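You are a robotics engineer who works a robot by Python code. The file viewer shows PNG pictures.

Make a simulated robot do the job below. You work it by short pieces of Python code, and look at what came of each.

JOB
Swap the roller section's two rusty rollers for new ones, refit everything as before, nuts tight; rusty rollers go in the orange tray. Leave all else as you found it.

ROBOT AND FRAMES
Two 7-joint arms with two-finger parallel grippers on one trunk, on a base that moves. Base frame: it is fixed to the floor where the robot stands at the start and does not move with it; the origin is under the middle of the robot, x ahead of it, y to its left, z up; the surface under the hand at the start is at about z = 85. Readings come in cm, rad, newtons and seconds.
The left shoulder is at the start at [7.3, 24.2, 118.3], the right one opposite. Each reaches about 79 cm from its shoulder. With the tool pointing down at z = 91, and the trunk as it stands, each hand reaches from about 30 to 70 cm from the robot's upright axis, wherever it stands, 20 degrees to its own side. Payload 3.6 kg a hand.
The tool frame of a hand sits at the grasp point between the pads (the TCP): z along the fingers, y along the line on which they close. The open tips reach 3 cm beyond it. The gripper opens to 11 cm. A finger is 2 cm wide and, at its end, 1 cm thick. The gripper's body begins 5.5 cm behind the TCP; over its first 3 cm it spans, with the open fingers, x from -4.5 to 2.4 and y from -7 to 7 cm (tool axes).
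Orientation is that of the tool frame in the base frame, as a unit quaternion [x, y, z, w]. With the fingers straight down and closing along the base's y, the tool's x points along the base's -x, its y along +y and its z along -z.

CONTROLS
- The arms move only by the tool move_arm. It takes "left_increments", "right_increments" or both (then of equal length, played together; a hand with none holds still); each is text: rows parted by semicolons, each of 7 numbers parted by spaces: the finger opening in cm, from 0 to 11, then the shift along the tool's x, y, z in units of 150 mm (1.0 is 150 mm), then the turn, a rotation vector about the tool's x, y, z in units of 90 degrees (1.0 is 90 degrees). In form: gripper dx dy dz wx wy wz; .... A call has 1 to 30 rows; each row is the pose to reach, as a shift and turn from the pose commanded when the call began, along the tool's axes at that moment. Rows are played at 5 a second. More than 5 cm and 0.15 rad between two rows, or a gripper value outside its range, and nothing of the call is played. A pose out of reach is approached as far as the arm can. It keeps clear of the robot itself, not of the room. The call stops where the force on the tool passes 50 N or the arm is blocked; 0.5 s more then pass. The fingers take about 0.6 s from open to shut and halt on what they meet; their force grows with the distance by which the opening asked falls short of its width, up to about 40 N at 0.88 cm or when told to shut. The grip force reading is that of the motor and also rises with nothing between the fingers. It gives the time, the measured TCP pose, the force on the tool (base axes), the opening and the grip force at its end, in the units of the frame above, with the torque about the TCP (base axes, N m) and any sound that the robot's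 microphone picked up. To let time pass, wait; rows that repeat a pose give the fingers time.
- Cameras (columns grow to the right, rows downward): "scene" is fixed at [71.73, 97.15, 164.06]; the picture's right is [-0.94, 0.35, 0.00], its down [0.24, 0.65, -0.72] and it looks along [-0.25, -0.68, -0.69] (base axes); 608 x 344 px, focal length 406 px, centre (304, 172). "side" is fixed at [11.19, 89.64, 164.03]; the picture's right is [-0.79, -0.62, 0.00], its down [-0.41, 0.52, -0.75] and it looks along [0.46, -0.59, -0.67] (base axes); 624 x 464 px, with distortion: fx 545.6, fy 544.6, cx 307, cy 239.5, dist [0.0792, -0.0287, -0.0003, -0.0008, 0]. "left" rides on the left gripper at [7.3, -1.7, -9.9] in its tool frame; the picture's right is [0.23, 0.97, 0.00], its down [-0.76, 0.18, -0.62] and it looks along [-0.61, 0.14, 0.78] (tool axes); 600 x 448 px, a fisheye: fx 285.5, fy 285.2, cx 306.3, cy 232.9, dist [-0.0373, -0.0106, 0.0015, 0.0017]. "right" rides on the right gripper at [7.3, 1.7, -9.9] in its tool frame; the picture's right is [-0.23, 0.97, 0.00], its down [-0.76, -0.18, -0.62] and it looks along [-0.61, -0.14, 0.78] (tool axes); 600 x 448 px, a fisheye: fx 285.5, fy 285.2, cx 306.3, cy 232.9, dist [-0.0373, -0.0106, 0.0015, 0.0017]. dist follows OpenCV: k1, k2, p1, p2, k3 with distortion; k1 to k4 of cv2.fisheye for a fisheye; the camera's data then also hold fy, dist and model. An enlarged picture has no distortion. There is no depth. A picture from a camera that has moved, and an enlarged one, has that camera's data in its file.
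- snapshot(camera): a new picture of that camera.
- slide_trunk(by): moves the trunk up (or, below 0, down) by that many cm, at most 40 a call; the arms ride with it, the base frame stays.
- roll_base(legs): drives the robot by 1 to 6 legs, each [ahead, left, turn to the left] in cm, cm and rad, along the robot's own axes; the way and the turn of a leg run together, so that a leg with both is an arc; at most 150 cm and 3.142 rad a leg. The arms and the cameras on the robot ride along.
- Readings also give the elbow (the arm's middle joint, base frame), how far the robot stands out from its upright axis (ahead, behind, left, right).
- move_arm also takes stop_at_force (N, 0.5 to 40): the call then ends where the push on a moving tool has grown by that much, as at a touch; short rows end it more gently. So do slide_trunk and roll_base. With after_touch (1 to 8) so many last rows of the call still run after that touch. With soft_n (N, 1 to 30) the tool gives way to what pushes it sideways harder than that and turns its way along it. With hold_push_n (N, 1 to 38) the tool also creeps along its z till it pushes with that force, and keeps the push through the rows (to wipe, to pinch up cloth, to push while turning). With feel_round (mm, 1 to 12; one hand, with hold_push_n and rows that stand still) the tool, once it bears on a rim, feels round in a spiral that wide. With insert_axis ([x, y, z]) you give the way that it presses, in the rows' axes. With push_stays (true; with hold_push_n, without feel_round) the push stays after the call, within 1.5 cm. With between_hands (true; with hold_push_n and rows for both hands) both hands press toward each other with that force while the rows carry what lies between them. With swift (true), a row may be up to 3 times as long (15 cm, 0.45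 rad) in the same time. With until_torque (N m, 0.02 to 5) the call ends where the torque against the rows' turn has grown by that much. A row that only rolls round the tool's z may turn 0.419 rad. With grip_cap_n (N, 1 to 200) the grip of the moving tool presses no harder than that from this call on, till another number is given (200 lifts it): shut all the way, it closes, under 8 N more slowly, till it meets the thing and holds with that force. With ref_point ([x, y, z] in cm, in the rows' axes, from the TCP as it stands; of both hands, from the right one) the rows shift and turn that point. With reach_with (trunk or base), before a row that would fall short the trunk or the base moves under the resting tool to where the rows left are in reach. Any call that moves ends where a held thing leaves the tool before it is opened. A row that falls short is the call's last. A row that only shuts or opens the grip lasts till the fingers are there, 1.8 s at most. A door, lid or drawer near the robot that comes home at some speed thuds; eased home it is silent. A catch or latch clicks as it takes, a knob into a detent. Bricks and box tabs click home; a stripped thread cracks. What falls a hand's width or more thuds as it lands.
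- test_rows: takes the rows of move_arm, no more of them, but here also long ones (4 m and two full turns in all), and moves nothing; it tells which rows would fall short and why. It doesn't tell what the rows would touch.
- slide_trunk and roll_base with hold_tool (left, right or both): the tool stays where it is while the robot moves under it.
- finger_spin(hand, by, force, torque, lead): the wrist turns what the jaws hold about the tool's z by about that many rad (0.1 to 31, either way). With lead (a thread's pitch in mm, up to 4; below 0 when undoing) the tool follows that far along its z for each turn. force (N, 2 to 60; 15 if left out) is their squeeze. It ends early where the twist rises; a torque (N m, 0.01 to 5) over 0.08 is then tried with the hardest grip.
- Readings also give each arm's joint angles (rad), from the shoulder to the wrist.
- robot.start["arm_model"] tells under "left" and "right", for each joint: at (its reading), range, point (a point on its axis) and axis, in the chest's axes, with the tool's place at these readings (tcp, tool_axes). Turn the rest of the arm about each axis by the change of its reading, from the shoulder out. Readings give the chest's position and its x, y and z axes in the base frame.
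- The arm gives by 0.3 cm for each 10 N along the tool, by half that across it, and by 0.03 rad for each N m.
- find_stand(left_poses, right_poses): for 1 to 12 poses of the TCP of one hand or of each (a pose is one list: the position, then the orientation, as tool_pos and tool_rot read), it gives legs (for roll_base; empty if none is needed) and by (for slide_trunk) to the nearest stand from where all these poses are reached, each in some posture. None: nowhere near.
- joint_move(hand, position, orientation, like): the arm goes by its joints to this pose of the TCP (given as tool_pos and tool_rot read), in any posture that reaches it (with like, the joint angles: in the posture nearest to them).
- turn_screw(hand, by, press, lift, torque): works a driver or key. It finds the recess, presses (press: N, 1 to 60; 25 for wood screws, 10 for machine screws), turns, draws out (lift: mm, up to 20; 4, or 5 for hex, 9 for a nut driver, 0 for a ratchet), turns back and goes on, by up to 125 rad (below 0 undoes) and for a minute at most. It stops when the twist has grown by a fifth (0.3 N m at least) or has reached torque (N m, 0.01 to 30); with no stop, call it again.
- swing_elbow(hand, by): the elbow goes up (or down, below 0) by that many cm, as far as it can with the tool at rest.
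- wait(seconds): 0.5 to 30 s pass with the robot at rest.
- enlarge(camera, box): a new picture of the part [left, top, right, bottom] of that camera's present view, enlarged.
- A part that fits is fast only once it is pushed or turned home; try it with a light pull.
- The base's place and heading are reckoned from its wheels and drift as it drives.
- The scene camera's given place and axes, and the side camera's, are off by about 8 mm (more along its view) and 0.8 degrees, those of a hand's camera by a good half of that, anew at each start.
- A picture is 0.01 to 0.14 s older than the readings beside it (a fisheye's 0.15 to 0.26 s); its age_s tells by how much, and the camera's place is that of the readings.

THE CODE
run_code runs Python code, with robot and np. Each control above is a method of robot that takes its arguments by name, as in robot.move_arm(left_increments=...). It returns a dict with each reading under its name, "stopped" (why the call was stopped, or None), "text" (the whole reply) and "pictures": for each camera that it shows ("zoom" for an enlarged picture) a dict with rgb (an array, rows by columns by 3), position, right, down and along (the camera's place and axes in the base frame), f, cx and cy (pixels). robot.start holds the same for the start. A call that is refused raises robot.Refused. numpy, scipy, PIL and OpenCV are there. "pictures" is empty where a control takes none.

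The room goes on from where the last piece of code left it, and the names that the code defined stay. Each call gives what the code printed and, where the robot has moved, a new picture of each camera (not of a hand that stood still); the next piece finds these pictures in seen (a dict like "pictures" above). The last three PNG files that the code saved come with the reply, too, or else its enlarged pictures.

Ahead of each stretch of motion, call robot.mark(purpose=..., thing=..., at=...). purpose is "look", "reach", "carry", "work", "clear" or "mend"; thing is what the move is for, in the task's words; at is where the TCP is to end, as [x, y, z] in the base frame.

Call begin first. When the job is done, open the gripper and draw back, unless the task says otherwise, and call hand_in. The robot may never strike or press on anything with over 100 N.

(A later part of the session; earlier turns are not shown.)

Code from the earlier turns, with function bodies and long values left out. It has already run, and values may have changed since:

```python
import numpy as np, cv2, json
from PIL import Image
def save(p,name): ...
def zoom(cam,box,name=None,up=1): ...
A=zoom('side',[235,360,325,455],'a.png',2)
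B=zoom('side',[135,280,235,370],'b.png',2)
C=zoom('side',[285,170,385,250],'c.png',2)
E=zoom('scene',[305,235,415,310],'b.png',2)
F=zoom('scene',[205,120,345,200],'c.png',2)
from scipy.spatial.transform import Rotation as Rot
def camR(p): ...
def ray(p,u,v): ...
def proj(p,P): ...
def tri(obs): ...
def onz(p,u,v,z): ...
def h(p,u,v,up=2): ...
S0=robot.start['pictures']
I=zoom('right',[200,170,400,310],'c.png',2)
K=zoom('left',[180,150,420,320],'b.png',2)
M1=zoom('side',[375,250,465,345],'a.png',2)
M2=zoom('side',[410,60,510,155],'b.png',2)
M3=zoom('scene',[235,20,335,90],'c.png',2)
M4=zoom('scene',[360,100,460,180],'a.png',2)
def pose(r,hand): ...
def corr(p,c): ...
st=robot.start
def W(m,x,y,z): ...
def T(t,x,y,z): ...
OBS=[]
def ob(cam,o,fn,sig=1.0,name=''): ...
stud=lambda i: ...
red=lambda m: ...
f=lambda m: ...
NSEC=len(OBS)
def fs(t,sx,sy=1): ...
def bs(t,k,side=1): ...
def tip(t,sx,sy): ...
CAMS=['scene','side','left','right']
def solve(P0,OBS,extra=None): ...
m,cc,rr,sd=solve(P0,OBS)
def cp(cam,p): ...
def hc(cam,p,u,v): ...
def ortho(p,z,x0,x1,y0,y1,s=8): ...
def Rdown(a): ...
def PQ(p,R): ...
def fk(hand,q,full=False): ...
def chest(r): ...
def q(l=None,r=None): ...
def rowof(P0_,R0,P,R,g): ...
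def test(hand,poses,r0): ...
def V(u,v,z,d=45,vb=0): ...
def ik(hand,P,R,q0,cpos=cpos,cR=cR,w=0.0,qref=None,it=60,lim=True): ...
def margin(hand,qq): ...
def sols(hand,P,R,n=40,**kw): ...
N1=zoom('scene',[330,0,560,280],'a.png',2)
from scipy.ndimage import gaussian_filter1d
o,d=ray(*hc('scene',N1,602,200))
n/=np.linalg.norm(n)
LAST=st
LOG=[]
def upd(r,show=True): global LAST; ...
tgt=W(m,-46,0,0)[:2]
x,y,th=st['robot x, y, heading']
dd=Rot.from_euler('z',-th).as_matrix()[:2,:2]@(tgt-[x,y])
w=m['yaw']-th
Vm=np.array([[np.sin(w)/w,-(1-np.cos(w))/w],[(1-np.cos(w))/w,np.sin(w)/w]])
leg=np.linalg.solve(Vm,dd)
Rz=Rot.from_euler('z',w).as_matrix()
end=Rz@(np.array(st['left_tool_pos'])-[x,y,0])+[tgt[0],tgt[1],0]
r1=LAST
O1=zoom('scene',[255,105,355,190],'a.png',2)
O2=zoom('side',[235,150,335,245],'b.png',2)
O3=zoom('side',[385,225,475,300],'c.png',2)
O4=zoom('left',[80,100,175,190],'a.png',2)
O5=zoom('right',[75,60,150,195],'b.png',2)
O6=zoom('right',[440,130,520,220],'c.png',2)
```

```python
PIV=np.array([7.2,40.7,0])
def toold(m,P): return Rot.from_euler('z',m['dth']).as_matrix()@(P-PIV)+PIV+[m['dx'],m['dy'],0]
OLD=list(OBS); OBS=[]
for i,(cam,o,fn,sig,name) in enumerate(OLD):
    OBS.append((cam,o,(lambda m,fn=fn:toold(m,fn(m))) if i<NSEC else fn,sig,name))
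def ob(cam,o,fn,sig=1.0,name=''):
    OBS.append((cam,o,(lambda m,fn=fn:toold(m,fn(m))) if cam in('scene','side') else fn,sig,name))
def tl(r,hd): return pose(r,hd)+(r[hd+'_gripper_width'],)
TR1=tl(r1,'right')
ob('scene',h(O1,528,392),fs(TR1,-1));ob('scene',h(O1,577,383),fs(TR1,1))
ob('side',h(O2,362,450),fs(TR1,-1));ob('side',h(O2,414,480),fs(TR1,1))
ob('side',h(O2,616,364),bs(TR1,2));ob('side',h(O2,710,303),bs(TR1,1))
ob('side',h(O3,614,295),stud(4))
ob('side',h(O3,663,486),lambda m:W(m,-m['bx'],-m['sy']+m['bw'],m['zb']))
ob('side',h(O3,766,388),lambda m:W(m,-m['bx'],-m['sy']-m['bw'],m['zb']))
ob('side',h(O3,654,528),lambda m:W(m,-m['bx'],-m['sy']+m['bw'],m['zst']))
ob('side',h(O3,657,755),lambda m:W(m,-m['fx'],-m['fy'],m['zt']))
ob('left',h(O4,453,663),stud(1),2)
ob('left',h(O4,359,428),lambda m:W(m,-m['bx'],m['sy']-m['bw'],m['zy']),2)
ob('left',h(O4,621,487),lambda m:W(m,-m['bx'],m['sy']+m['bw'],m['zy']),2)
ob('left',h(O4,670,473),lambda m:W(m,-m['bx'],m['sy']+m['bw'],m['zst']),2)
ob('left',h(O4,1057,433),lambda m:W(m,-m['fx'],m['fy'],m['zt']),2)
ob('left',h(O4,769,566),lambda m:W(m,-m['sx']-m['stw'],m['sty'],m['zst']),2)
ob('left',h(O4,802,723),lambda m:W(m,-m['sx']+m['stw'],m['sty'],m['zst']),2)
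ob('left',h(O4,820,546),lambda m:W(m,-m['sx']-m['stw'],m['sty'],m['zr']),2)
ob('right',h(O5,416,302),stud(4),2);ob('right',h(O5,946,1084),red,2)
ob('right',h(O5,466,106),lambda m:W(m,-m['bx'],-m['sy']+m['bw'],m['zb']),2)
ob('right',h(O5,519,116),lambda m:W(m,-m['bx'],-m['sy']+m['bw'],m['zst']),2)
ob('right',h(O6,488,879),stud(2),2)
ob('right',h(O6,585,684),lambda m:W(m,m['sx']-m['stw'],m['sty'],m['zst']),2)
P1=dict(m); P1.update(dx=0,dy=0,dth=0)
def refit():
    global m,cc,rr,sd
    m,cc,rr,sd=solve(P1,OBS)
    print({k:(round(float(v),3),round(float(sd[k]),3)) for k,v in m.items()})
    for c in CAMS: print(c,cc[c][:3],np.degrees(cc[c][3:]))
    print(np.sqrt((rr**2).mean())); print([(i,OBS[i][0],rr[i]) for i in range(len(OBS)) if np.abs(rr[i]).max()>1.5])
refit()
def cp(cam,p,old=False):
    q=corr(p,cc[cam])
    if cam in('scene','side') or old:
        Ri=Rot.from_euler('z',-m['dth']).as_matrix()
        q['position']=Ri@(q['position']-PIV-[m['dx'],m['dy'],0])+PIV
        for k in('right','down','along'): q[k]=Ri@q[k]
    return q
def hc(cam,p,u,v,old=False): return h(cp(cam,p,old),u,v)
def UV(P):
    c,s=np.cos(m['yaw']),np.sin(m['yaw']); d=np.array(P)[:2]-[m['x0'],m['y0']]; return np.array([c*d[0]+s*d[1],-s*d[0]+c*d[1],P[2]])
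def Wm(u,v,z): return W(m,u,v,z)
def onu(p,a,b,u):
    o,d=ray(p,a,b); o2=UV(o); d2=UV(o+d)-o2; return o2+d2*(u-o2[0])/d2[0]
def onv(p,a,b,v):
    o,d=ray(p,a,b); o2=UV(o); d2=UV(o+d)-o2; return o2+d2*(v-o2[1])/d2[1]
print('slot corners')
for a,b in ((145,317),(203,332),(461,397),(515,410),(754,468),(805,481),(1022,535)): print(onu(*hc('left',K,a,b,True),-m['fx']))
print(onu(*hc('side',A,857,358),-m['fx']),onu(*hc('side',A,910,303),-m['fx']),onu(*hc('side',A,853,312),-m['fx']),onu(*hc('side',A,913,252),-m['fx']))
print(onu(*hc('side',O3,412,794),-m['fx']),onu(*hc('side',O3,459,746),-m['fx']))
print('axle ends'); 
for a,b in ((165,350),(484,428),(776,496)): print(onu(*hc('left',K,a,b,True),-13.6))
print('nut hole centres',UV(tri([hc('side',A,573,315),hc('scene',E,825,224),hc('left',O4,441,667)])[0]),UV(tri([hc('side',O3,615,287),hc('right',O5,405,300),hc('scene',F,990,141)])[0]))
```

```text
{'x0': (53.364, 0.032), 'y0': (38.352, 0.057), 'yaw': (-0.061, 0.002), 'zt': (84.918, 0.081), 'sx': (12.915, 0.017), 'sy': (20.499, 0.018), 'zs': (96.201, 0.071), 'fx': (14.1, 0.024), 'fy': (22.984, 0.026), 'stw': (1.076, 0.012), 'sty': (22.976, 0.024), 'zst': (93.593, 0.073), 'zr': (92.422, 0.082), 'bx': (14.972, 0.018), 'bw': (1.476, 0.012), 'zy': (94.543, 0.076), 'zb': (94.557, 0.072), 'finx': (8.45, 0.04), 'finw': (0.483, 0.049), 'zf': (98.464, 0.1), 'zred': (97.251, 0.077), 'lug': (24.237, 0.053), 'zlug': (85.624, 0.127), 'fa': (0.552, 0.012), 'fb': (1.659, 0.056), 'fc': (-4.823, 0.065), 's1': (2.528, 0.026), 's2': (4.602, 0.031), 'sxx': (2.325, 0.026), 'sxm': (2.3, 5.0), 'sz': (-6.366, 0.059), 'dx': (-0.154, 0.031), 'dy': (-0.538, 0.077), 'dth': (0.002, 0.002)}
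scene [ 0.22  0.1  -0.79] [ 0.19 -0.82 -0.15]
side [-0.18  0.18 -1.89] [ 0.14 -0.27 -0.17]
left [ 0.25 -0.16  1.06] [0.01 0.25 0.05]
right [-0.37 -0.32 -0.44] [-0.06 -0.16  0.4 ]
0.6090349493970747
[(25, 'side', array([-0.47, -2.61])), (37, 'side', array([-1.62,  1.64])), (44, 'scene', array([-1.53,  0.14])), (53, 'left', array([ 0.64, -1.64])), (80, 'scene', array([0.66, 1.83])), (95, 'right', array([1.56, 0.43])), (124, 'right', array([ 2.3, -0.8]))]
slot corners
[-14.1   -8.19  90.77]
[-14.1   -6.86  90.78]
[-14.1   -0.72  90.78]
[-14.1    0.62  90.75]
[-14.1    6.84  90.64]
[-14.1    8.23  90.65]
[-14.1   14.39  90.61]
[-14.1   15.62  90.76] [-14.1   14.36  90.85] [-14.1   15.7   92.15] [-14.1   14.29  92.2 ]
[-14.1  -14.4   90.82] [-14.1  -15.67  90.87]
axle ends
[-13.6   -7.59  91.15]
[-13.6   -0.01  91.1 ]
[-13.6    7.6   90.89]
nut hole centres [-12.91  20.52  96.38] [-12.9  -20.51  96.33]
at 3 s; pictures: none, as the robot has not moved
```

```python
def nutang(cam,p,pts,su,sv,z=96.15,old=False):
    a=[];r_=[]
    for x,y in pts:
        P=UV(onz(*hc(cam,p,x,y,old),z)); d=P[:2]-[su,sv]; a.append(np.arctan2(d[1],d[0])); r_.append(np.hypot(*d))
    return round(float(np.degrees(np.angle(np.exp(8j*np.array(a)).sum())/8)),1),np.array(r_)
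SX,SY=m['sx'],m['sy']
print('lobe angles (section axes)')
print(1,nutang('side',A,[(576,226),(651,251),(682,322),(655,392),(575,416),(495,392),(465,322),(497,251)],-SX,SY))
print(2,nutang('side',B,[(421,165),(489,183),(509,232),(483,285),(410,308),(330,296),(310,243),(345,186)],SX,SY))
print(3,nutang('side',C,[(484,217),(548,230),(578,269),(560,305),(492,321),(427,308),(402,272),(422,233)],SX,-SY))
print(4,nutang('side',O3,[(594,221),(676,237),(719,292),(703,343),(634,365),(548,347),(509,293),(525,241)],-SX,-SY))
cpos,cR=chest(LAST)
def RS(a): return Rdown(m['yaw']+np.radians(a))
for a in (-45,-67,-90):
    qq,err,el=ik('left',Wm(-SX,SY,106),RS(a),[1.7,1.0,-1.6,2.4,2.12,-1.88,1.0],cpos=cpos,cR=cR,w=1); print(a,qq,err,el)
q0=np.array(LAST['left_joint angles'])
for s in np.linspace(0,1,9):
    p,O,pts,axs=fk('left',q0+s*(qq-q0),True); print(UV(cpos+cR@p),(cR@O)[:,2],UV(cpos+cR@pts[3]))
```

```text
lobe angles (section axes)
1 (-2.0, array([1.69, 1.66, 1.59, 1.67, 1.52, 1.58, 1.61, 1.74]))
2 (2.4, array([1.7 , 1.67, 1.61, 1.67, 1.47, 1.6 , 1.64, 1.8 ]))
3 (-1.4, array([1.73, 1.72, 1.62, 1.58, 1.44, 1.57, 1.61, 1.74]))
4 (-2.4, array([1.74, 1.8 , 1.62, 1.56, 1.51, 1.63, 1.6 , 1.73]))
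-45 [ 2.02  0.98 -1.63  2.4   2.45 -1.92  1.24] 6.420982681445618e-16 [ 35.8   87.92 124.04]
-67 [ 2.01  0.98 -1.62  2.4   2.45 -1.93  0.86] 7.101310799167934e-16 [ 35.83  87.92 123.91]
-90 [ 2.01  0.98 -1.61  2.4   2.45 -1.93  0.46] 5.231173948548326e-16 [ 35.86  87.92 123.8 ]
[-16.99  39.85 109.05] [ 0. -0. -1.] [-38.78  55.1  116.58]
[-16.63  37.93 107.48] [-0.01 -0.1  -0.99] [-38.23  54.88 114.31]
[-15.78  35.06 106.31] [-0.02 -0.19 -0.98] [-36.49  54.44 112.28]
[-14.74  31.52 105.72] [-0.03 -0.26 -0.96] [-33.73  53.79 110.99]
[-13.87  27.73 105.66] [-0.05 -0.3  -0.95] [-30.3   52.93 110.87]
[-13.38  24.23 105.88] [-0.07 -0.28 -0.96] [-26.72  51.9  112.16]
[-13.24  21.56 106.07] [-0.07 -0.23 -0.97] [-23.54  50.76 114.9 ]
[-13.19  20.2  106.07] [-0.05 -0.13 -0.99] [-21.32  49.57 118.9 ]
[-12.91  20.5  106.  ] [ 0. -0. -1.] [-20.51  48.4  123.8 ]
at 3 s; pictures: none, as the robot has not moved
```

```python
def plan(P0_,R0,g0,wps,vmax=22.,wmax=0.68,acc=45.,blend=1.2):
    """wps: dicts p,R,g,v (speed cap on the leg), hold (rows at rest after it). -> list of (P,R,g) at 0.2 s"""
    out=[]; cur=(np.array(P0_,float),R0,g0); seg=[]
    def flush(seg,cur):
        Ps=[cur[0]];Qs=[Rot.from_matrix(cur[1]).as_quat()];Gs=[cur[2]];Vs=[]
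        a=cur
        for w in seg:
            b=(np.array(w.get('p',a[0]),float),w.get('R',a[1]),w.get('g',a[2]))
            rv=Rot.from_matrix(a[1].T@b[1]).as_rotvec(); Ln=max(np.linalg.norm(b[0]-a[0]),np.linalg.norm(rv)*vmax/wmax,1e-3)
            n=max(2,int(Ln/0.05))
            s=np.arange(1,n+1)/n
            qs=(Rot.from_matrix(a[1])*Rot.from_rotvec(np.outer(s,rv))).as_quat()
            for k in range(n):
                Ps.append(a[0]+s[k]*(b[0]-a[0])); Qs.append(qs[k] if qs[k]@Qs[-1]>0 else -qs[k]); Gs.append(a[2]+s[k]*(b[2]-a[2])); Vs.append(w.get('v',vmax))
            a=b
        X=np.c_[np.array(Ps),np.array(Qs),Gs]
        if len(seg)>1 and blend>0:
            sg=blend/0.05; k=min(int(4*sg),len(X)-1)
            Xp=np.r_[2*X[0]-X[k:0:-1],X,2*X[-1]-X[-2:-k-2:-1]]
            X=gaussian_filter1d(Xp,sg,axis=0,truncate=3.5)[k:k+len(X)]
        Rs=Rot.from_quat(X[:,3:7])
        ds=np.maximum(np.maximum(np.linalg.norm(np.diff(X[:,:3],axis=0),axis=1),(Rs[:-1].inv()*Rs[1:]).magnitude()*vmax/wmax),1e-6)
        v=np.r_[0.5,Vs]; v[-1]=0.5
        for i in range(1,len(v)): v[i]=min(v[i],np.sqrt(v[i-1]**2+2*acc*ds[i-1]))
        for i in range(len(v)-2,-1,-1): v[i]=min(v[i],np.sqrt(v[i+1]**2+2*acc*ds[i]))
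        t=np.r_[0,np.cumsum(2*ds/(v[1:]+v[:-1]))]; n=max(1,int(np.ceil(t[-1]/0.2)))
        tt=np.arange(1,n+1)/n*t[-1]
        Y=np.array([np.interp(tt,t,X[:,j]) for j in range(8)]).T
        res=[(y[:3],Rot.from_quat(y[3:7]).as_matrix(),float(np.clip(y[7],0,11))) for y in Y]; res[-1]=a
        return res,a
    for w in wps:
        if 'p' not in w and 'R' not in w:
            if seg: r_,cur=flush(seg,cur); out+=r_; seg=[]
            cur=(cur[0],cur[1],w.get('g',cur[2])); out+=[cur]*w.get('hold',1); continue
        seg.append(w)
        if 'hold' in w: r_,cur=flush(seg,cur); out+=r_+[cur]*w['hold']; seg=[]
    if seg: r_,cur=flush(seg,cur); out+=r_
    return out
GRIP={'left':11.,'right':11.}
def mkrows(left=None,right=None,**pk):
    pl={}
    for hd,w in (('left',left),('right',right)):
        if w: pl[hd]=plan(*pose(LAST,hd),GRIP[hd],w,**pk)
    n=max(len(v) for v in pl.values())
    for hd in pl: pl[hd]+=[pl[hd][-1]]*(n-len(pl[hd]))
    return pl,n
def chk(left=None,right=None,**pk):
    pl,n=mkrows(left,right,**pk); k=int(np.ceil(n/30)); idx=sorted(set(list(range(k-1,n,k))+[n-1]))[-30:]
    r=robot.test_rows(**{hd+'_increments':';'.join(rowof(*pose(LAST,hd),*pl[hd][i]) for i in idx) for hd in pl}); print(n,'rows:',r['text']); return r
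def brief(r,hands=('left','right')):
    print('t',r['time'],'stopped:',r['stopped'],{k:v for k,v in r.items() if 'sound' in k or 'heard' in k})
    for hd in hands:
        P,R=pose(r,hd); e=Rot.from_matrix(R@RS(0).T).as_euler('ZYX',degrees=True)
        print(' ',hd,'uvz',UV(P),'a,tilt',e,'F',r[hd+'_contact_force'],'M',r[hd+'_moment'],'w',r[hd+'_gripper_width'],'gf',r[hd+'_finger_force'],'q',np.array(r[hd+'_joint angles']))
    known=('time','left_','right_','trunk travel','robot x','stands out','chest ')
    for l in r['text'].split('\n'):
        if not l.startswith(known): print('  >',l)
def go(left=None,right=None,pk={},**kw):
    pl,n=mkrows(left,right,**pk); org={hd:pose(LAST,hd) for hd in pl}; k=int(np.ceil(n/30)); c=int(np.ceil(n/k))
    for i in range(0,n,c):
        r=robot.move_arm(**{hd+'_increments':';'.join(rowof(*org[hd],*x) for x in pl[hd][i:i+c]) for hd in pl},**kw); upd(r,False)
        for hd in pl: j=min(i+c,n)-1; org[hd]=pl[hd][j][:2]; GRIP[hd]=pl[hd][j][2]
        if r['stopped']: break
    print(n,'rows'); brief(r,tuple(pl)); return r
def mark(purpose,thing,at): robot.mark(purpose=purpose,thing=thing,at=[round(float(x),2) for x in at])
qq,err,el=ik('left',Wm(-SX,SY,105),RS(-67.5),[1.7,1.0,-1.6,2.4,2.12,-1.88,1.0],cpos=cpos,cR=cR); print(qq,err)
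wr=[dict(p=Wm(-SX,-SY,105),R=RS(-112.5),g=5.0)]
chk(right=wr)
mark('reach','nut (near left)',Wm(-SX,SY,105))
r=upd(robot.joint_move(hand='left',position=list(map(float,Wm(-SX,SY,105))),orientation=list(map(float,Rot.from_matrix(RS(-67.5)).as_quat())),like=list(map(float,qq))),False); brief(r)
```

```text
[ 1.89  0.99 -1.53  2.41  2.43 -1.99  0.89] 2.700190193336188e-11
17 rows: every row is in reach
t 7.4 stopped: None {}
  left uvz [-12.83  20.52 105.09] a,tilt [-67.11  -0.02  -0.26] F [0.6, 1.0, 0.3] M [0.0, 0.04, -0.01] w 10.98 gf 0.1 q [ 1.89  0.99 -1.52  2.4   2.43 -1.99  0.9 ]
  right uvz [  1.11   0.93 112.73] a,tilt [0.65 0.11 0.  ] F [-0.3, -0.5, -0.8] M [0.01, 0.02, 0.02] w 10.98 gf 0.1 q [ 2.14  0.15 -1.7   1.44 -1.76  1.9  -2.48]
at 7 s; pictures: scene, left, side
```

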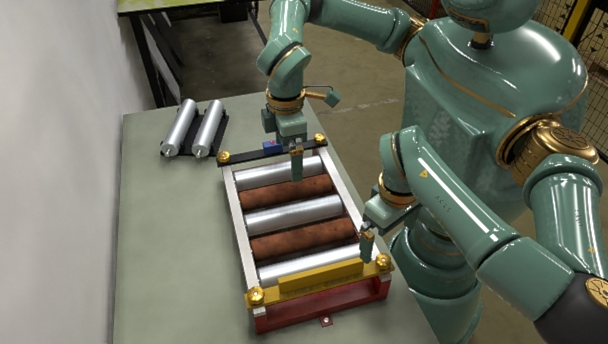

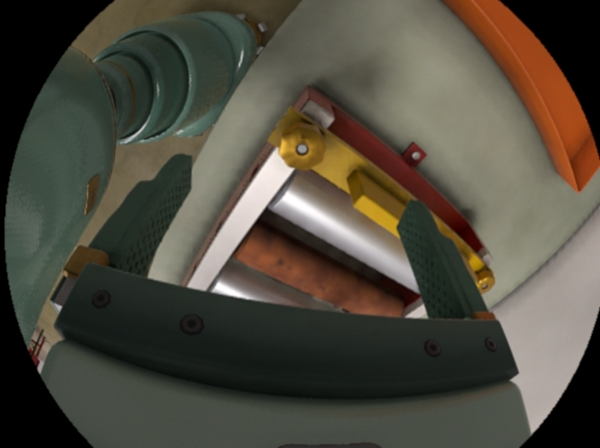

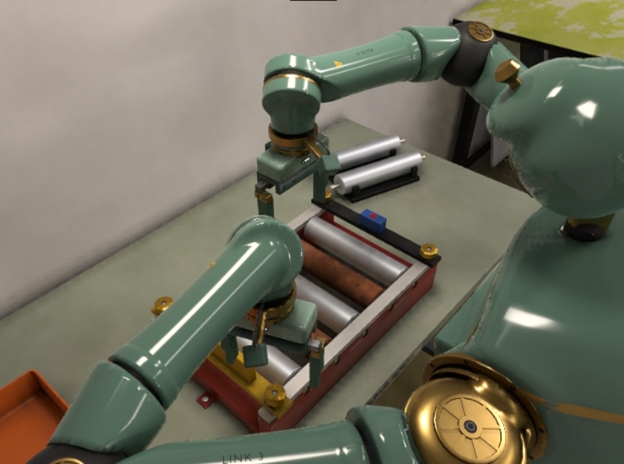

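```python
def overlay(cam,z,pts,name,up=2,lines=()):
    p=cp(cam,z); im=cv2.resize(np.asarray(z['rgb']).astype(np.uint8),None,fx=up,fy=up,interpolation=cv2.INTER_CUBIC)
    for P in pts:
        u,v=(proj(p,P)[0]+.5)*up-.5
        if abs(u)<5000 and abs(v)<5000: cv2.drawMarker(im,(int(round(u)),int(round(v))),(0,255,255),cv2.MARKER_CROSS,14,1)
    for Ln in lines:
        uv=((proj(p,Ln)+.5)*up-.5); cv2.polylines(im,[np.round(uv*16).astype(np.int32)],False,(0,255,0),1,cv2.LINE_AA,4)
    Image.fromarray(im).save(name)
def boxat(cam,P,half):
    s=robot.snapshot(camera=cam)['pictures'][cam]; u,v=proj(cp(cam,s),P)[0]; Hh,Ww=s['rgb'].shape[:2]
    hy=half*(Hh/Ww if cam in('scene','side') else 1)
    return [int(max(0,u-half)),int(max(0,v-hy)),int(min(Ww,u+half)),int(min(Hh,v+hy))]
def look(cam,P,half=50,name=None,pts=(),lines=()):
    z=zoom(cam,boxat(cam,P,half))
    if name: overlay(cam,z,pts,name,2,lines)
    return z
def keypts(m=None):
    m=m or globals()['m']
    out=[stud(i)(m) for i in (1,2,3,4)]
    for a in(-1,1):
        for b in(-1,1):
            out+=[W(m,a*m['fx'],b*m['fy'],m['zt'])]+[W(m,a*m['bx'],b*m['sy']+c*m['bw'],m['zy']) for c in(-1,1)]+[W(m,a*m['sx']+c*m['stw'],b*m['sty'],m['zst']) for c in(-1,1)]
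    return out+[W(m,0,m['lug'],m['zlug']),W(m,0,-m['lug'],m['zlug'])]
Q1=look('left',stud(1)(m),70,'a.png',keypts()); r2=LAST
mark('reach','nut (near right)',Wm(-SX,-SY,103.5))
r=go(right=[dict(p=Wm(-SX,-SY,103.5),R=RS(-112.5),g=5.0)],left=[dict(p=Wm(-SX,SY,101.5),R=RS(-67.5),g=5.0,v=2.0)])
r3=LAST
Q2=look('right',stud(4)(m),70,'b.png',keypts())
Q3=look('left',stud(1)(m),70,'c.png',keypts())
```

```text
17 rows
t 11.2 stopped: None {}
  left uvz [-12.84  20.43 101.4 ] a,tilt [-67.77  -0.39   0.24] F [0.3, -0.4, 0.1] M [-0.02, 0.02, 0.01] w 4.99 gf 0.1 q [ 1.77  0.99 -1.55  2.43  2.27 -1.94  0.87]
  right uvz [-12.89 -20.62 103.34] a,tilt [-112.47    0.      0.  ] F [0.1, 1.0, 0.6] M [-0.03, 0.02, 0.01] w 5.01 gf 0.0 q [ 1.92  0.99 -1.62  2.44 -2.02  1.9  -0.33]
  > left joints allow a turn about the tool's z of: [4.538, -2.618]
  > right joints allow a turn about the tool's z of: [3.84, -2.793]
at 11 s; pictures: scene, right, left, side, a.png, b.png, c.png
```

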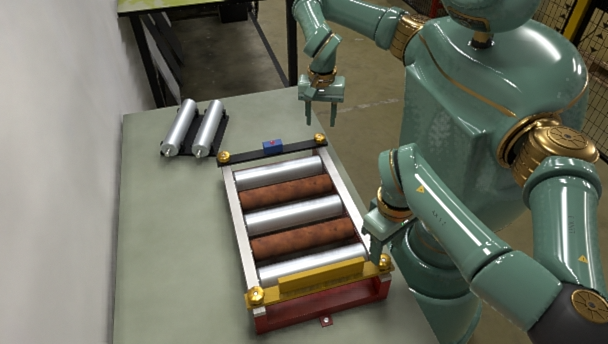

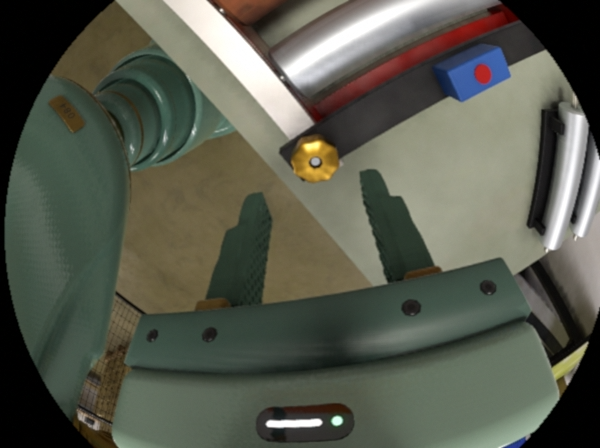

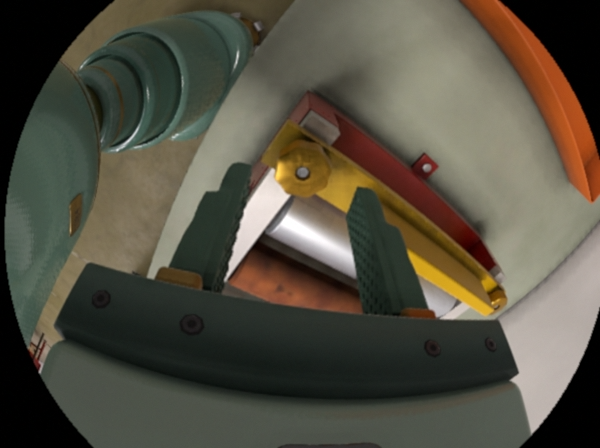

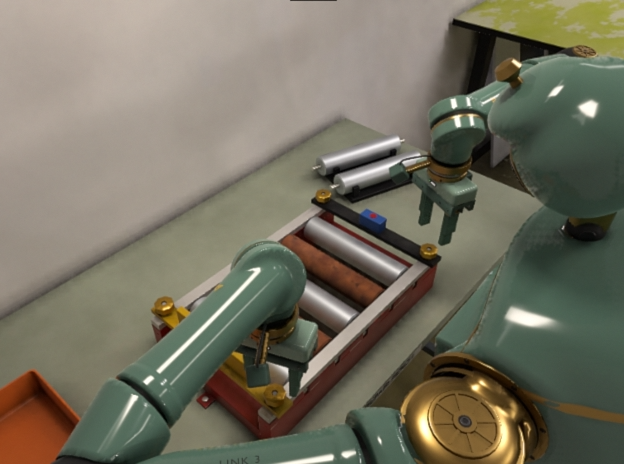

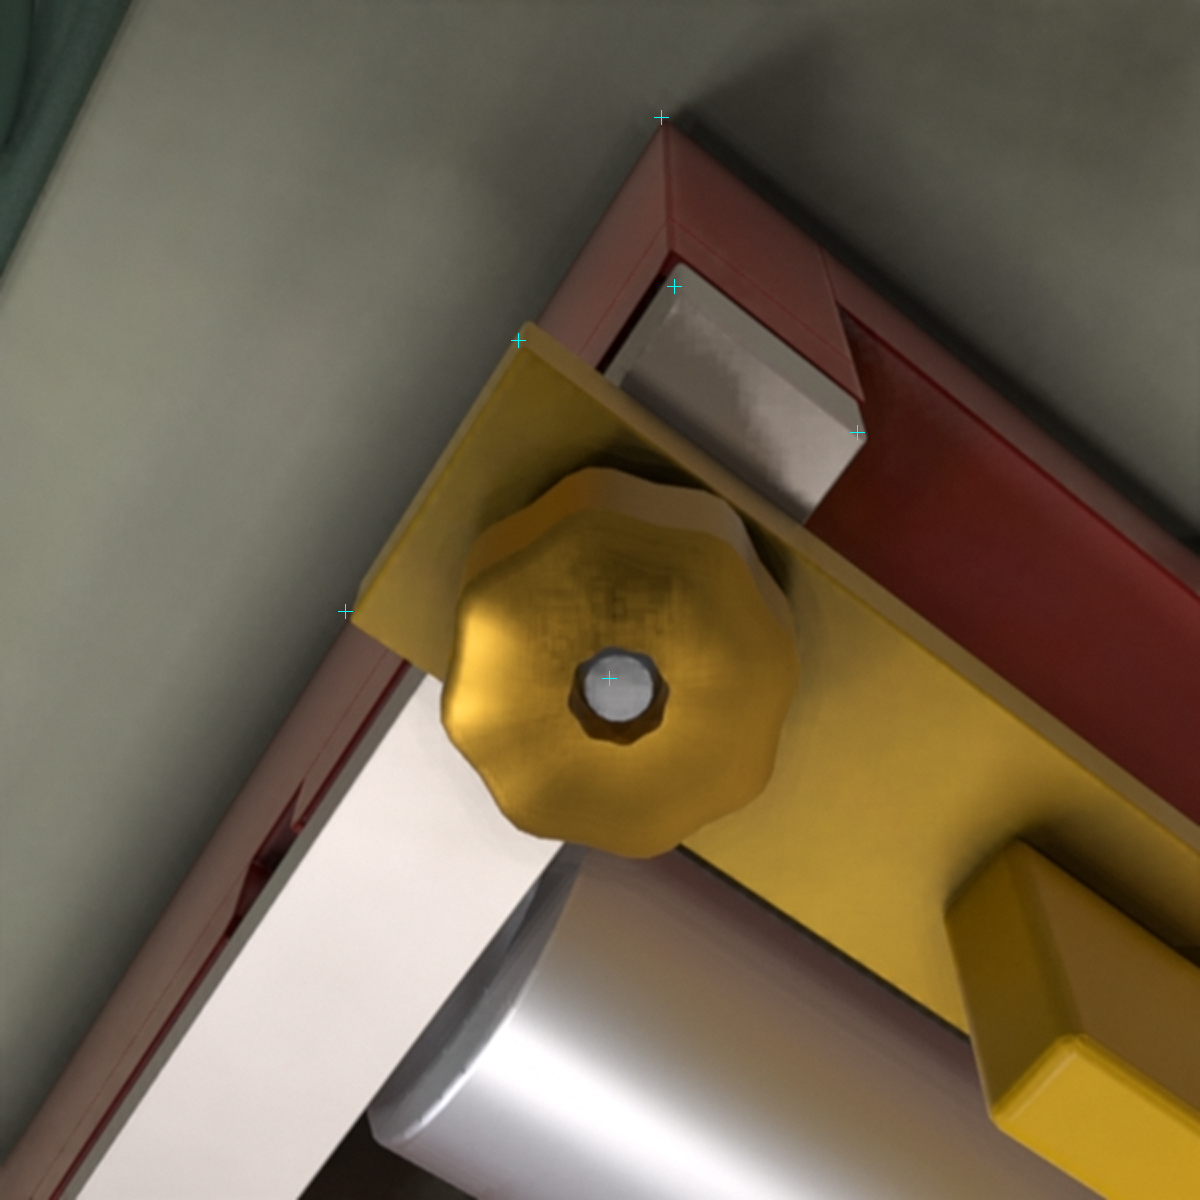

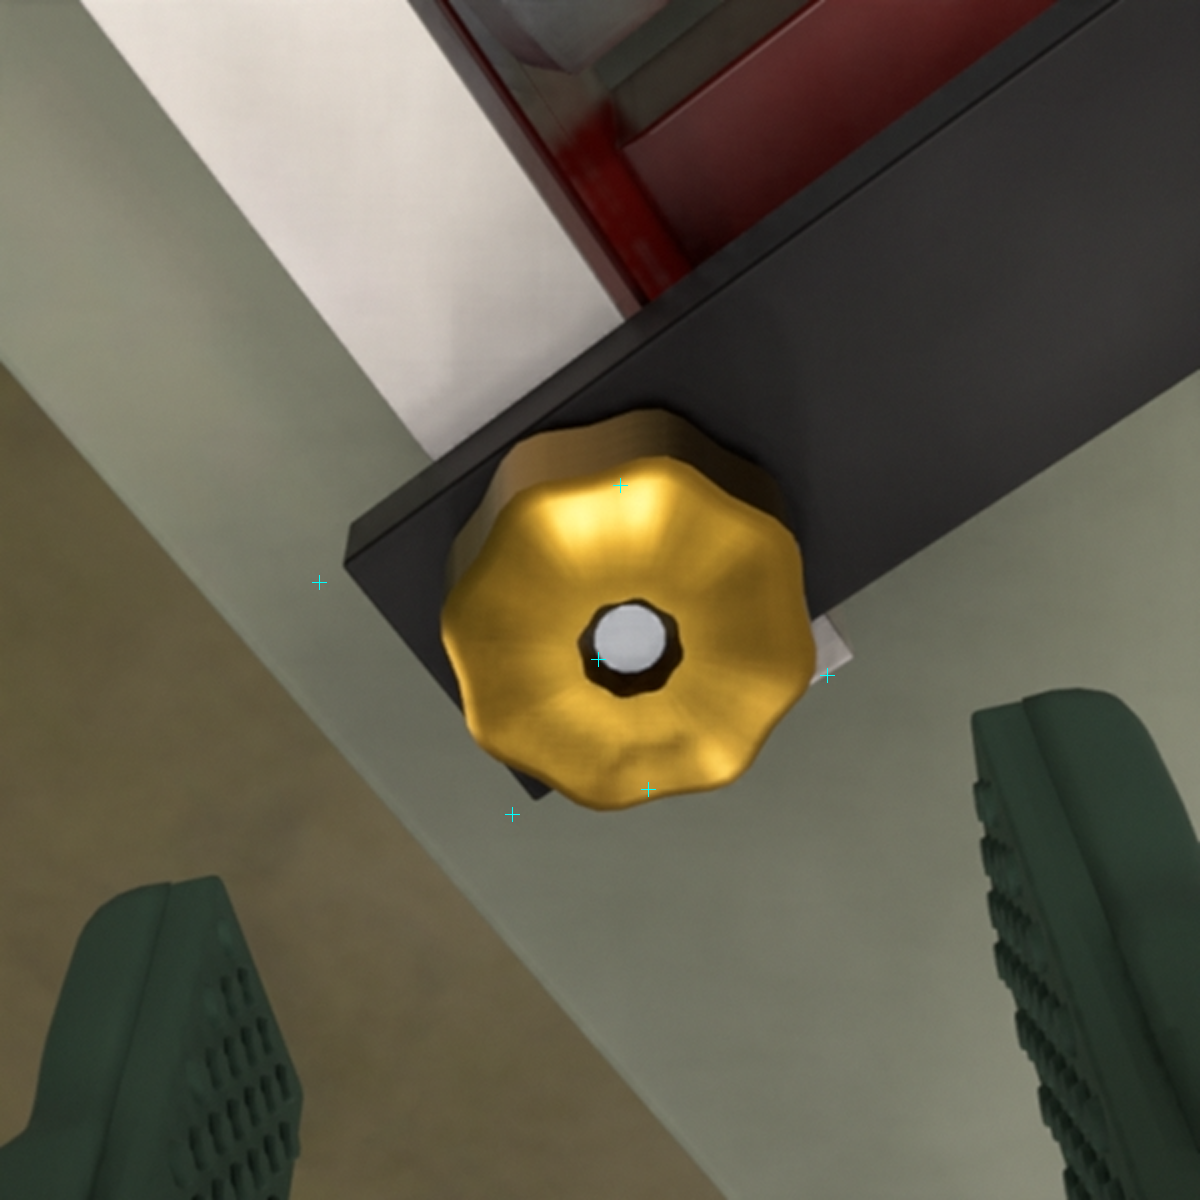

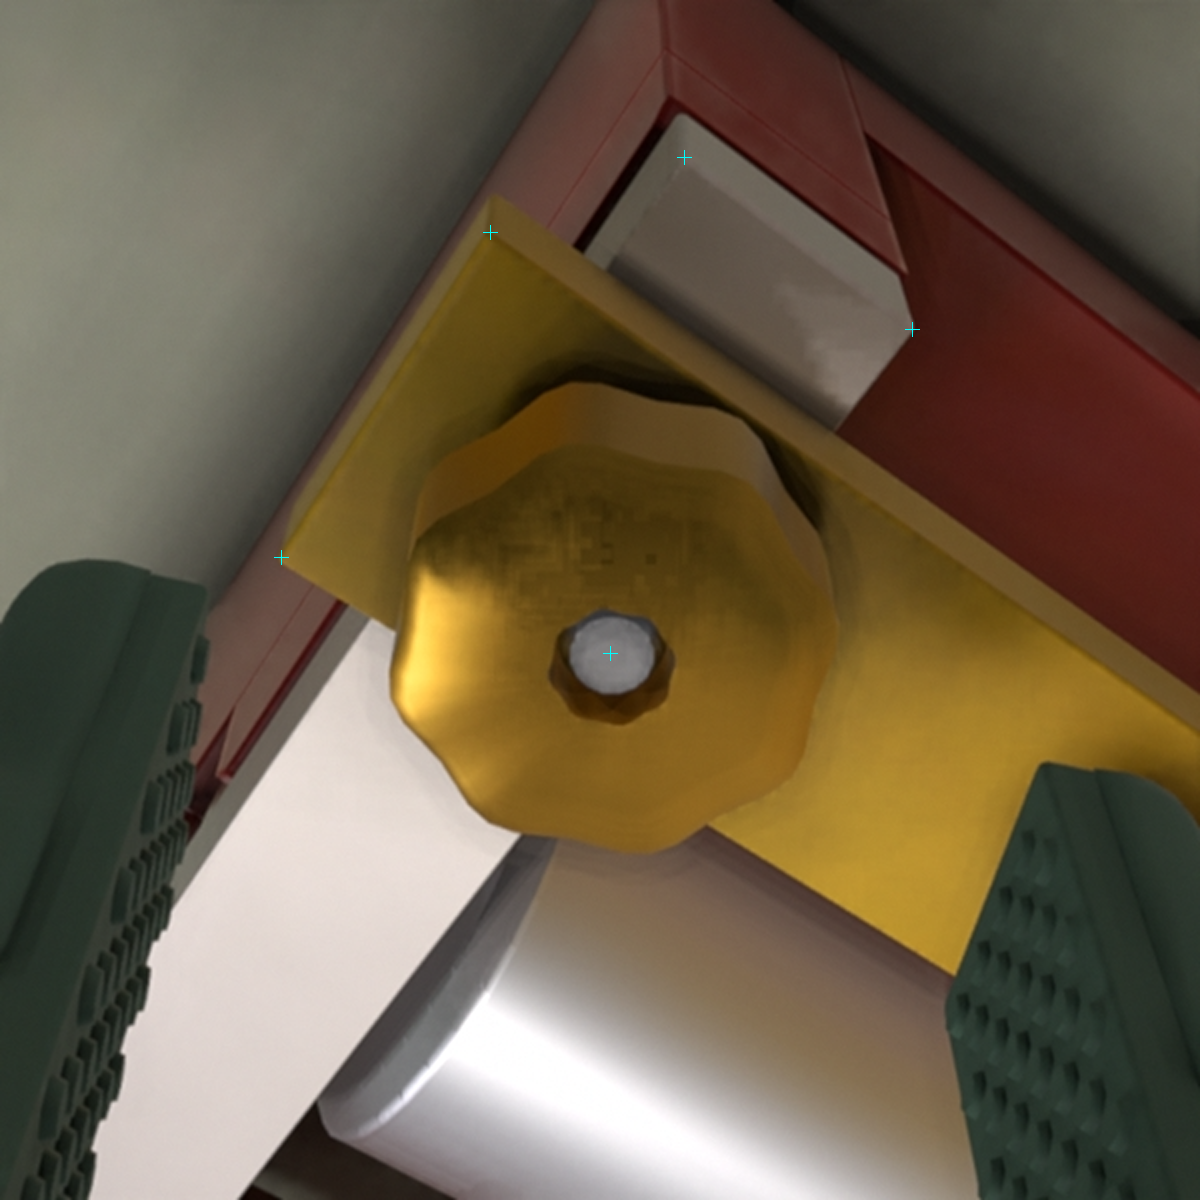

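```python
Q4=zoom('scene',[285,70,375,150],'a.png',2)
Q5=zoom('side',[395,165,495,270],'b.png',2)
Q6=zoom('side',[230,310,340,430],'c.png',2)
```

```text
at 11 s; pictures: a.png, b.png, c.png
```

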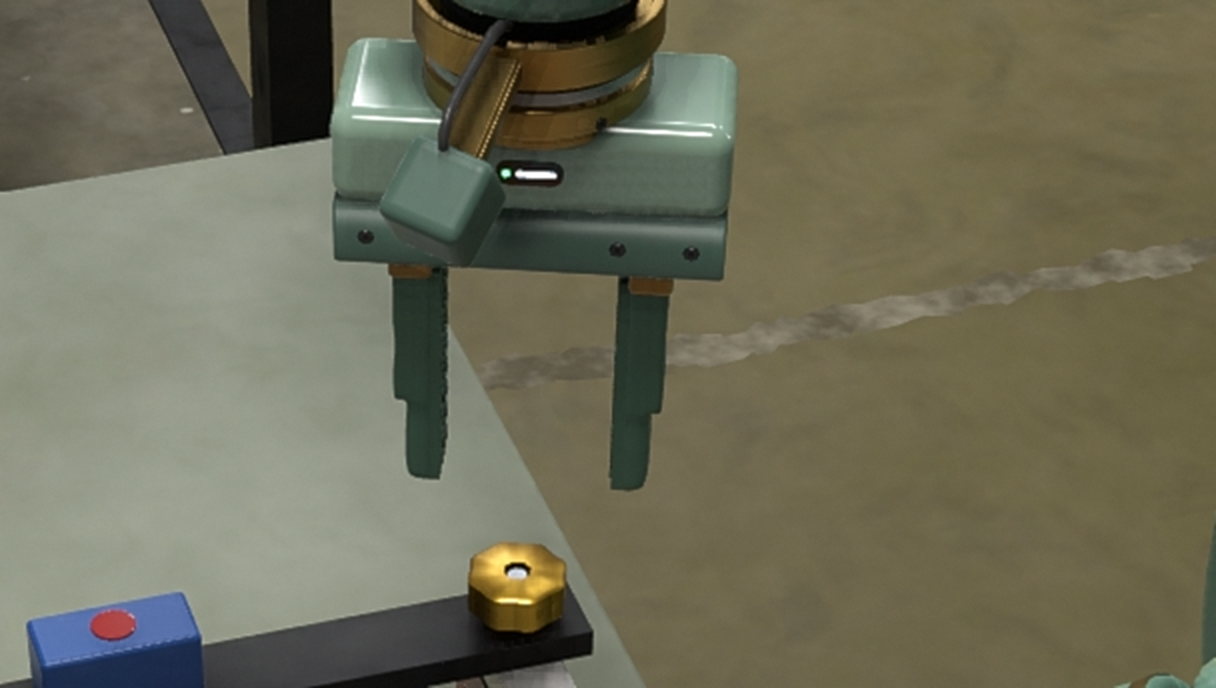

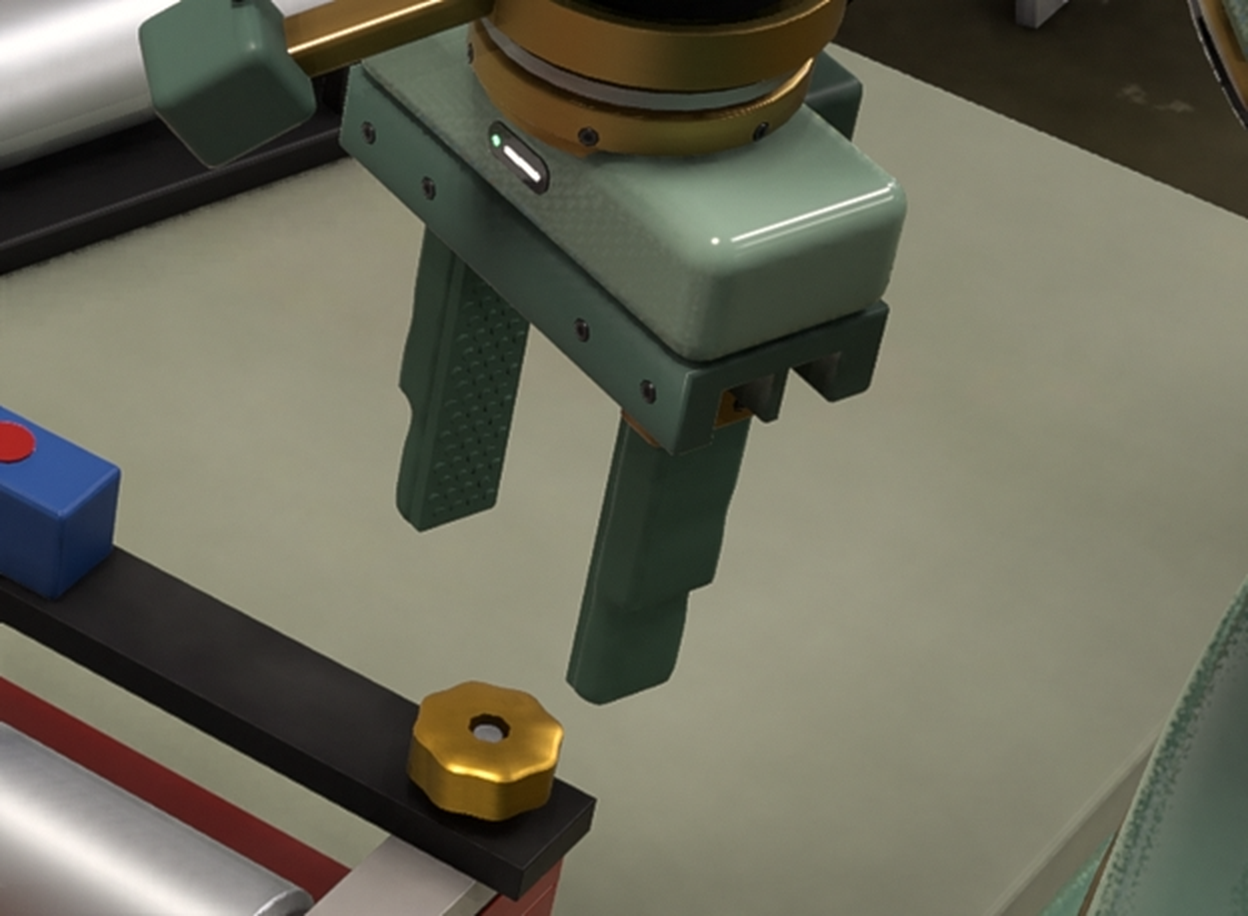

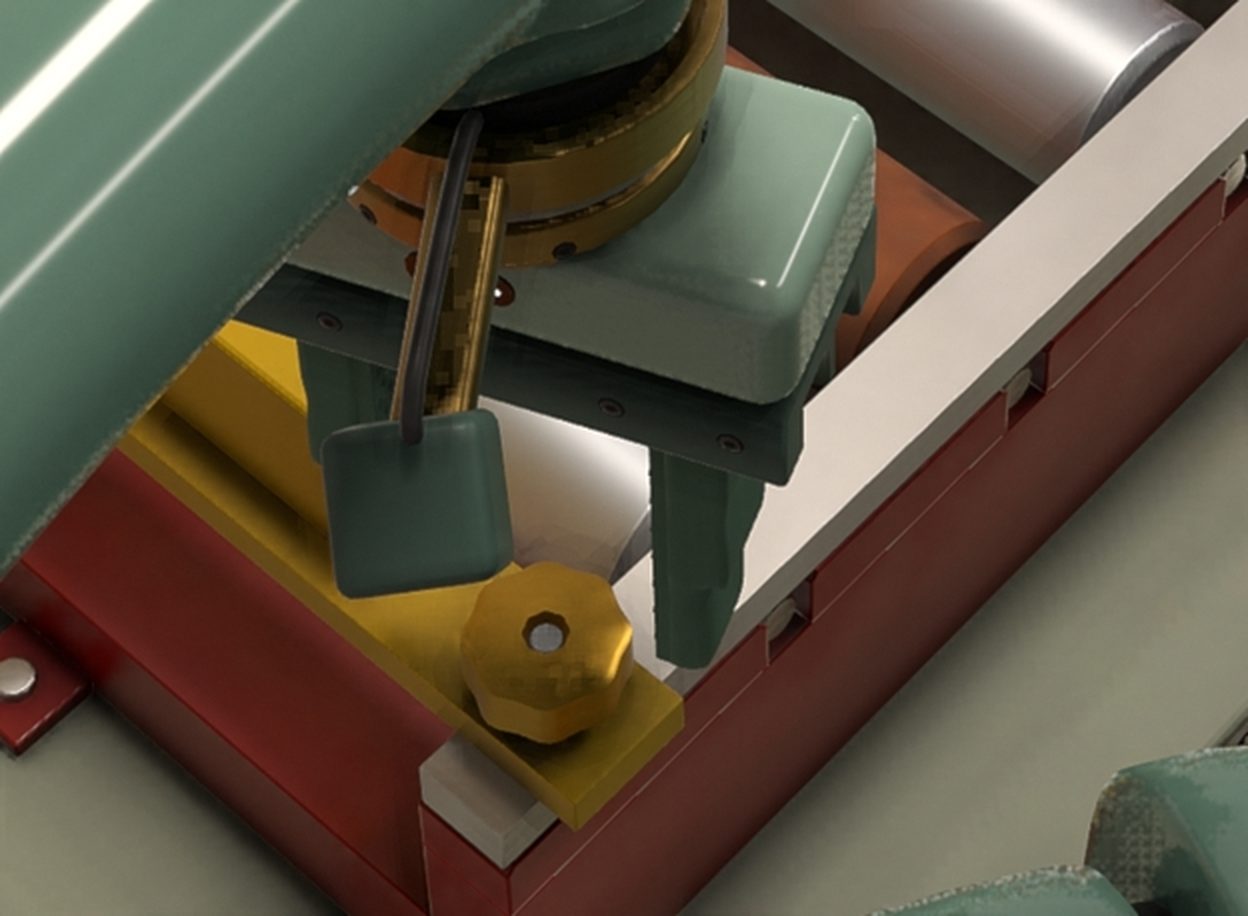

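```python
SEC=[o for i,o in enumerate(OBS) if i<NSEC or i>=len(OLD)+6]   # section points only
RD={'0':st,'1':r1,'2':r2,'3':r3}
def nz(m,k,hd): return np.array([m.get('n%s%s%d'%(k,hd,i),0.) for i in range(6)])
def TT(m,k,hd):
    P,R=pose(RD[k],hd); n=nz(m,k,hd); return P+n[:3],Rot.from_rotvec(n[3:]).as_matrix()@R,RD[k][hd+'_gripper_width']
def which(p,hd): return min(RD,key=lambda k:np.linalg.norm(T(pose(RD[k],hd),7.3,1.7 if hd=='right' else -1.7,-9.9)-p['position']))
USED=set()
def ncam(p,hd,k=None):
    k=k or which(p,hd); USED.add((k,hd)); P0_=pose(RD[k],hd)[0]
    def f(m):
        n=nz(m,k,hd); Rn=Rot.from_rotvec(n[3:]).as_matrix(); q=dict(p); q['position']=P0_+n[:3]+Rn@(np.array(p['position'])-P0_)
        for a in('right','down','along'): q[a]=Rn@np.array(p[a])
        return q
    return f
OBS=[(cam,((ncam(p,cam) if cam in('left','right') else p),u,v),fn,sig,name) for cam,(p,u,v),fn,sig,name in SEC]
def sob(cam,o,fn,sig=1.,k=None):
    p,u,v=o
    if cam in('left','right'): OBS.append((cam,(ncam(p,cam,k),u,v),fn,sig,'sec'))
    else: OBS.append((cam,o,lambda m:toold(m,fn(m)),sig,'sec'))
def tob(cam,o,k,hd,loc,sig=1.):
    p,u,v=o; USED.add((k,hd))
    def fn(m):
        t=TT(m,k,hd); P=T(t,*loc(m,t[2])); return toold(m,P) if (k!='0' and cam in('scene','side')) else P
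    OBS.append((cam,((ncam(p,cam,k) if cam in('left','right') else p),u,v),fn,sig,'tool'))
FS=lambda sx,sy=1:(lambda m,w:(sx*m['fa'],sy*(w/2+m['fb']),m['fc']))
BS=lambda k,side=1:(lambda m,w:(side*m['sxx'],np.sign(k)*m['s%d'%abs(k)],m['sz']))
TP=lambda sx,sy:(lambda m,w:(sx*m['tx'],sy*(w/2+m['ty']),m['tz']))
for cam,z,k,hd,a,b in (('side',M1,'0','left',(425,458),(498,497)),('scene',M4,'0','left',(665,367),(708,357)),('side',M2,'0','right',(360,480),(414,497)),('scene',M3,'0','right',(489,312),(531,305)),('scene',O1,'1','right',(528,392),(577,383)),('side',O2,'1','right',(362,450),(414,480))):
    tob(cam,h(z,*a),k,hd,FS(-1)); tob(cam,h(z,*b),k,hd,FS(1))
for cam,z,k,hd,side,lst in (('side',M1,'0','left',1,{2:(733,366),1:(810,274)}),('side',M2,'0','right',1,{2:(581,397),1:(632,355),-1:(753,258),-2:(802,219)}),('scene',M4,'0','left',-1,{2:(551,265),1:(507,214)}),('scene',M3,'0','right',-1,{2:(387,218),1:(365,188)}),('side',O2,'1','right',1,{2:(616,364),1:(710,303)}),
   ('scene',Q4,'3','right',1,{2:(365,236),-1:(617,249),-2:(691,254)}),('side',Q5,'3','right',1,{2:(369,131),1:(429,187),-1:(582,329),-2:(648,391)}),('side',Q6,'3','left',1,{1:(328,322),-1:(610,407),-2:(729,442)})):
    for j,uv in lst.items(): tob(cam,h(z,*uv),k,hd,BS(j,side))
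for j,(u,v) in zip((-2,-1,1,2),((100,298),(191,323),(432,348),(490,344))): tob('left',(S0['left'],u,v),'0','left',BS(j),1.5)
for j,(u,v) in zip((-2,-1,1,2),((151,335),(209,334),(411,307),(488,287))): tob('right',(S0['right'],u,v),'0','right',BS(j),1.5)
for cam,z,k,hd,uv,s in (('side',M2,'0','right',(584,586),(-1,-1)),('side',M2,'0','right',(668,611),(1,-1)),('scene',M3,'0','right',(364,375),(-1,-1)),('scene',M3,'0','right',(429,364),(1,-1)),
   ('right',I,'0','right',(100,386),(1,-1)),('right',I,'0','right',(180,540),(-1,-1)),('left',K,'0','left',(77,209),(1,-1)),('left',K,'0','left',(84,377),(-1,-1)),('left',K,'0','left',(1128,431),(1,1)),('left',K,'0','left',(1057,568),(-1,1)),
   ('right',Q2,'3','right',(221,875),(1,-1)),('right',Q2,'3','right',(303,1095),(-1,-1)),('right',Q2,'3','right',(971,714),(1,1)),('left',Q3,'3','left',(208,585),(1,-1)),('left',Q3,'3','left',(1042,762),(1,1)),('left',Q3,'3','left',(946,1010),(-1,1)),
   ('scene',Q4,'3','right',(440,479),(1,1)),('scene',Q4,'3','right',(611,489),(1,-1)),('side',Q5,'3','right',(420,531),(1,1)),('side',Q5,'3','right',(496,506),(-1,1)),('side',Q5,'3','right',(567,682),(1,-1)),('side',Q6,'3','left',(656,655),(1,-1))):
    tob(cam,h(z,*uv),k,hd,TP(*s),2.)
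sob('left',h(Q1,618,687),stud(1),1.5,'2'); sob('left',h(Q1,352,622),lambda m:W(m,-m['bx'],m['sy']-m['bw'],m['zy']),2,'2'); sob('left',h(Q1,665,121),lambda m:W(m,-m['fx'],m['fy'],m['zt']),2,'2'); sob('left',h(Q1,867,441),lambda m:W(m,-m['sx']+m['stw'],m['sty'],m['zst']),2,'2')
sob('left',h(Q3,612,655),stud(1),1.5,'3'); sob('left',h(Q3,283,561),lambda m:W(m,-m['bx'],m['sy']-m['bw'],m['zy']),2,'3'); sob('left',h(Q3,916,330),lambda m:W(m,-m['sx']+m['stw'],m['sty'],m['zst']),2,'3')
sob('right',h(Q2,629,638),stud(4),1.5,'3'); sob('right',h(Q2,344,565),lambda m:W(m,-m['bx'],-m['sy']+m['bw'],m['zb']),2,'3'); sob('right',h(Q2,536,800),lambda m:W(m,-m['bx'],-m['sy']-m['bw'],m['zb']),2,'3'); sob('right',h(Q2,853,657),lambda m:W(m,-m['sx']+m['stw'],-m['sty'],m['zst']),2,'3')
P1=dict(m); P1.update(tx=1.0,ty=0.0,tz=3.0)
def refit(show=True):
    global m,cc,rr,sd,SX,SY
    for k,hd in USED:
        for i in range(6): P1.setdefault('n%s%s%d'%(k,hd,i),0.)
    nk=[k for k in P1 if k[0]=='n']
    m,cc,rr,sd=solve(P1,OBS,lambda m:[m[k]/(0.06 if int(k[-1])<3 else 0.003) for k in nk]+[(m['tz']-3)/.05])
    SX,SY=m['sx'],m['sy']; P1.update(m)
    print({k:(round(float(v),3),round(float(sd[k]),3)) for k,v in m.items() if k[0]!='n'})
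    for k,hd in sorted(USED): print(k,hd,nz(m,k,hd)[:3],np.degrees(nz(m,k,hd)[3:]))
    for c in CAMS: print(c,cc[c][:3],np.degrees(cc[c][3:]))
    print(np.sqrt((rr**2).mean())); print([(i,OBS[i][0],rr[i]) for i in range(len(OBS)) if np.abs(rr[i]).max()>1.5])
import time; t0=time.time(); refit(); print(time.time()-t0)
for hd,i in (('left',1),('right',4)):
    P,R,_=TT(m,'3',hd); print(hd,'stud in true tool frame',R.T@(stud(i)(m)-P),'read',UV(pose(r3,hd)[0]),'true',UV(P))
```

```text
{'x0': (53.504, 0.05), 'y0': (38.351, 0.047), 'yaw': (-0.058, 0.002), 'zt': (84.98, 0.083), 'sx': (12.898, 0.023), 'sy': (20.494, 0.03), 'zs': (96.263, 0.071), 'fx': (14.084, 0.029), 'fy': (22.968, 0.039), 'stw': (1.08, 0.011), 'sty': (22.972, 0.035), 'zst': (93.665, 0.073), 'zr': (92.502, 0.083), 'bx': (14.963, 0.025), 'bw': (1.477, 0.01), 'zy': (94.626, 0.077), 'zb': (94.608, 0.073), 'finx': (8.442, 0.041), 'finw': (0.484, 0.049), 'zf': (98.531, 0.101), 'zred': (97.319, 0.078), 'lug': (24.22, 0.061), 'zlug': (85.713, 0.128), 'fa': (0.552, 0.012), 'fb': (1.628, 0.042), 'fc': (-4.871, 0.066), 's1': (2.52, 0.015), 's2': (4.593, 0.018), 'sxx': (2.336, 0.02), 'sxm': (2.3, 5.0), 'sz': (-6.435, 0.062), 'dx': (-0.296, 0.071), 'dy': (-0.39, 0.116), 'dth': (-0.001, 0.002), 'tx': (0.974, 0.014), 'ty': (0.107, 0.017), 'tz': (2.995, 0.05)}
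0 left [-0.01  0.01 -0.02] [-0.01  0.09 -0.06]
0 right [ 0.01 -0.02 -0.03] [ 0.05 -0.01 -0.03]
1 left [ 0.02 -0.04  0.02] [-0.16 -0.04  0.05]
1 right [0.11 0.04 0.  ] [-0.02  0.04 -0.05]
2 left [-0.08  0.01 -0.02] [-0.    0.06  0.01]
2 right [ 0.01 -0.02  0.03] [-0.01 -0.03  0.08]
3 left [ 0.   -0.01 -0.01] [-0.11  0.    0.04]
3 right [-0.06  0.03  0.02] [-0.06  0.09 -0.03]
scene [ 0.25  0.13 -0.76] [ 0.24 -0.84 -0.18]
side [-0.19  0.17 -1.89] [ 0.16 -0.26 -0.16]
left [ 0.3  -0.14  0.99] [-0.25  0.19  0.19]
right [-0.42 -0.28 -0.45] [-0.09  0.07  0.32]
0.5109251523061678
[(25, 'side', array([-0.56, -2.33])), (103, 'scene', array([0.32, 1.65])), (131, 'left', array([-0.45, -1.56])), (138, 'left', array([1.78, 2.26]))]
64.99380040168762
left stud in true tool frame [0.07 0.01 5.13] read [-12.91  20.47 101.4 ] true [-12.91  20.46 101.39]
right stud in true tool frame [0.18 0.22 7.1 ] read [-13.1  -20.58 103.34] true [-13.16 -20.56 103.36]
at 11 s; pictures: none, as the robot has not moved
```

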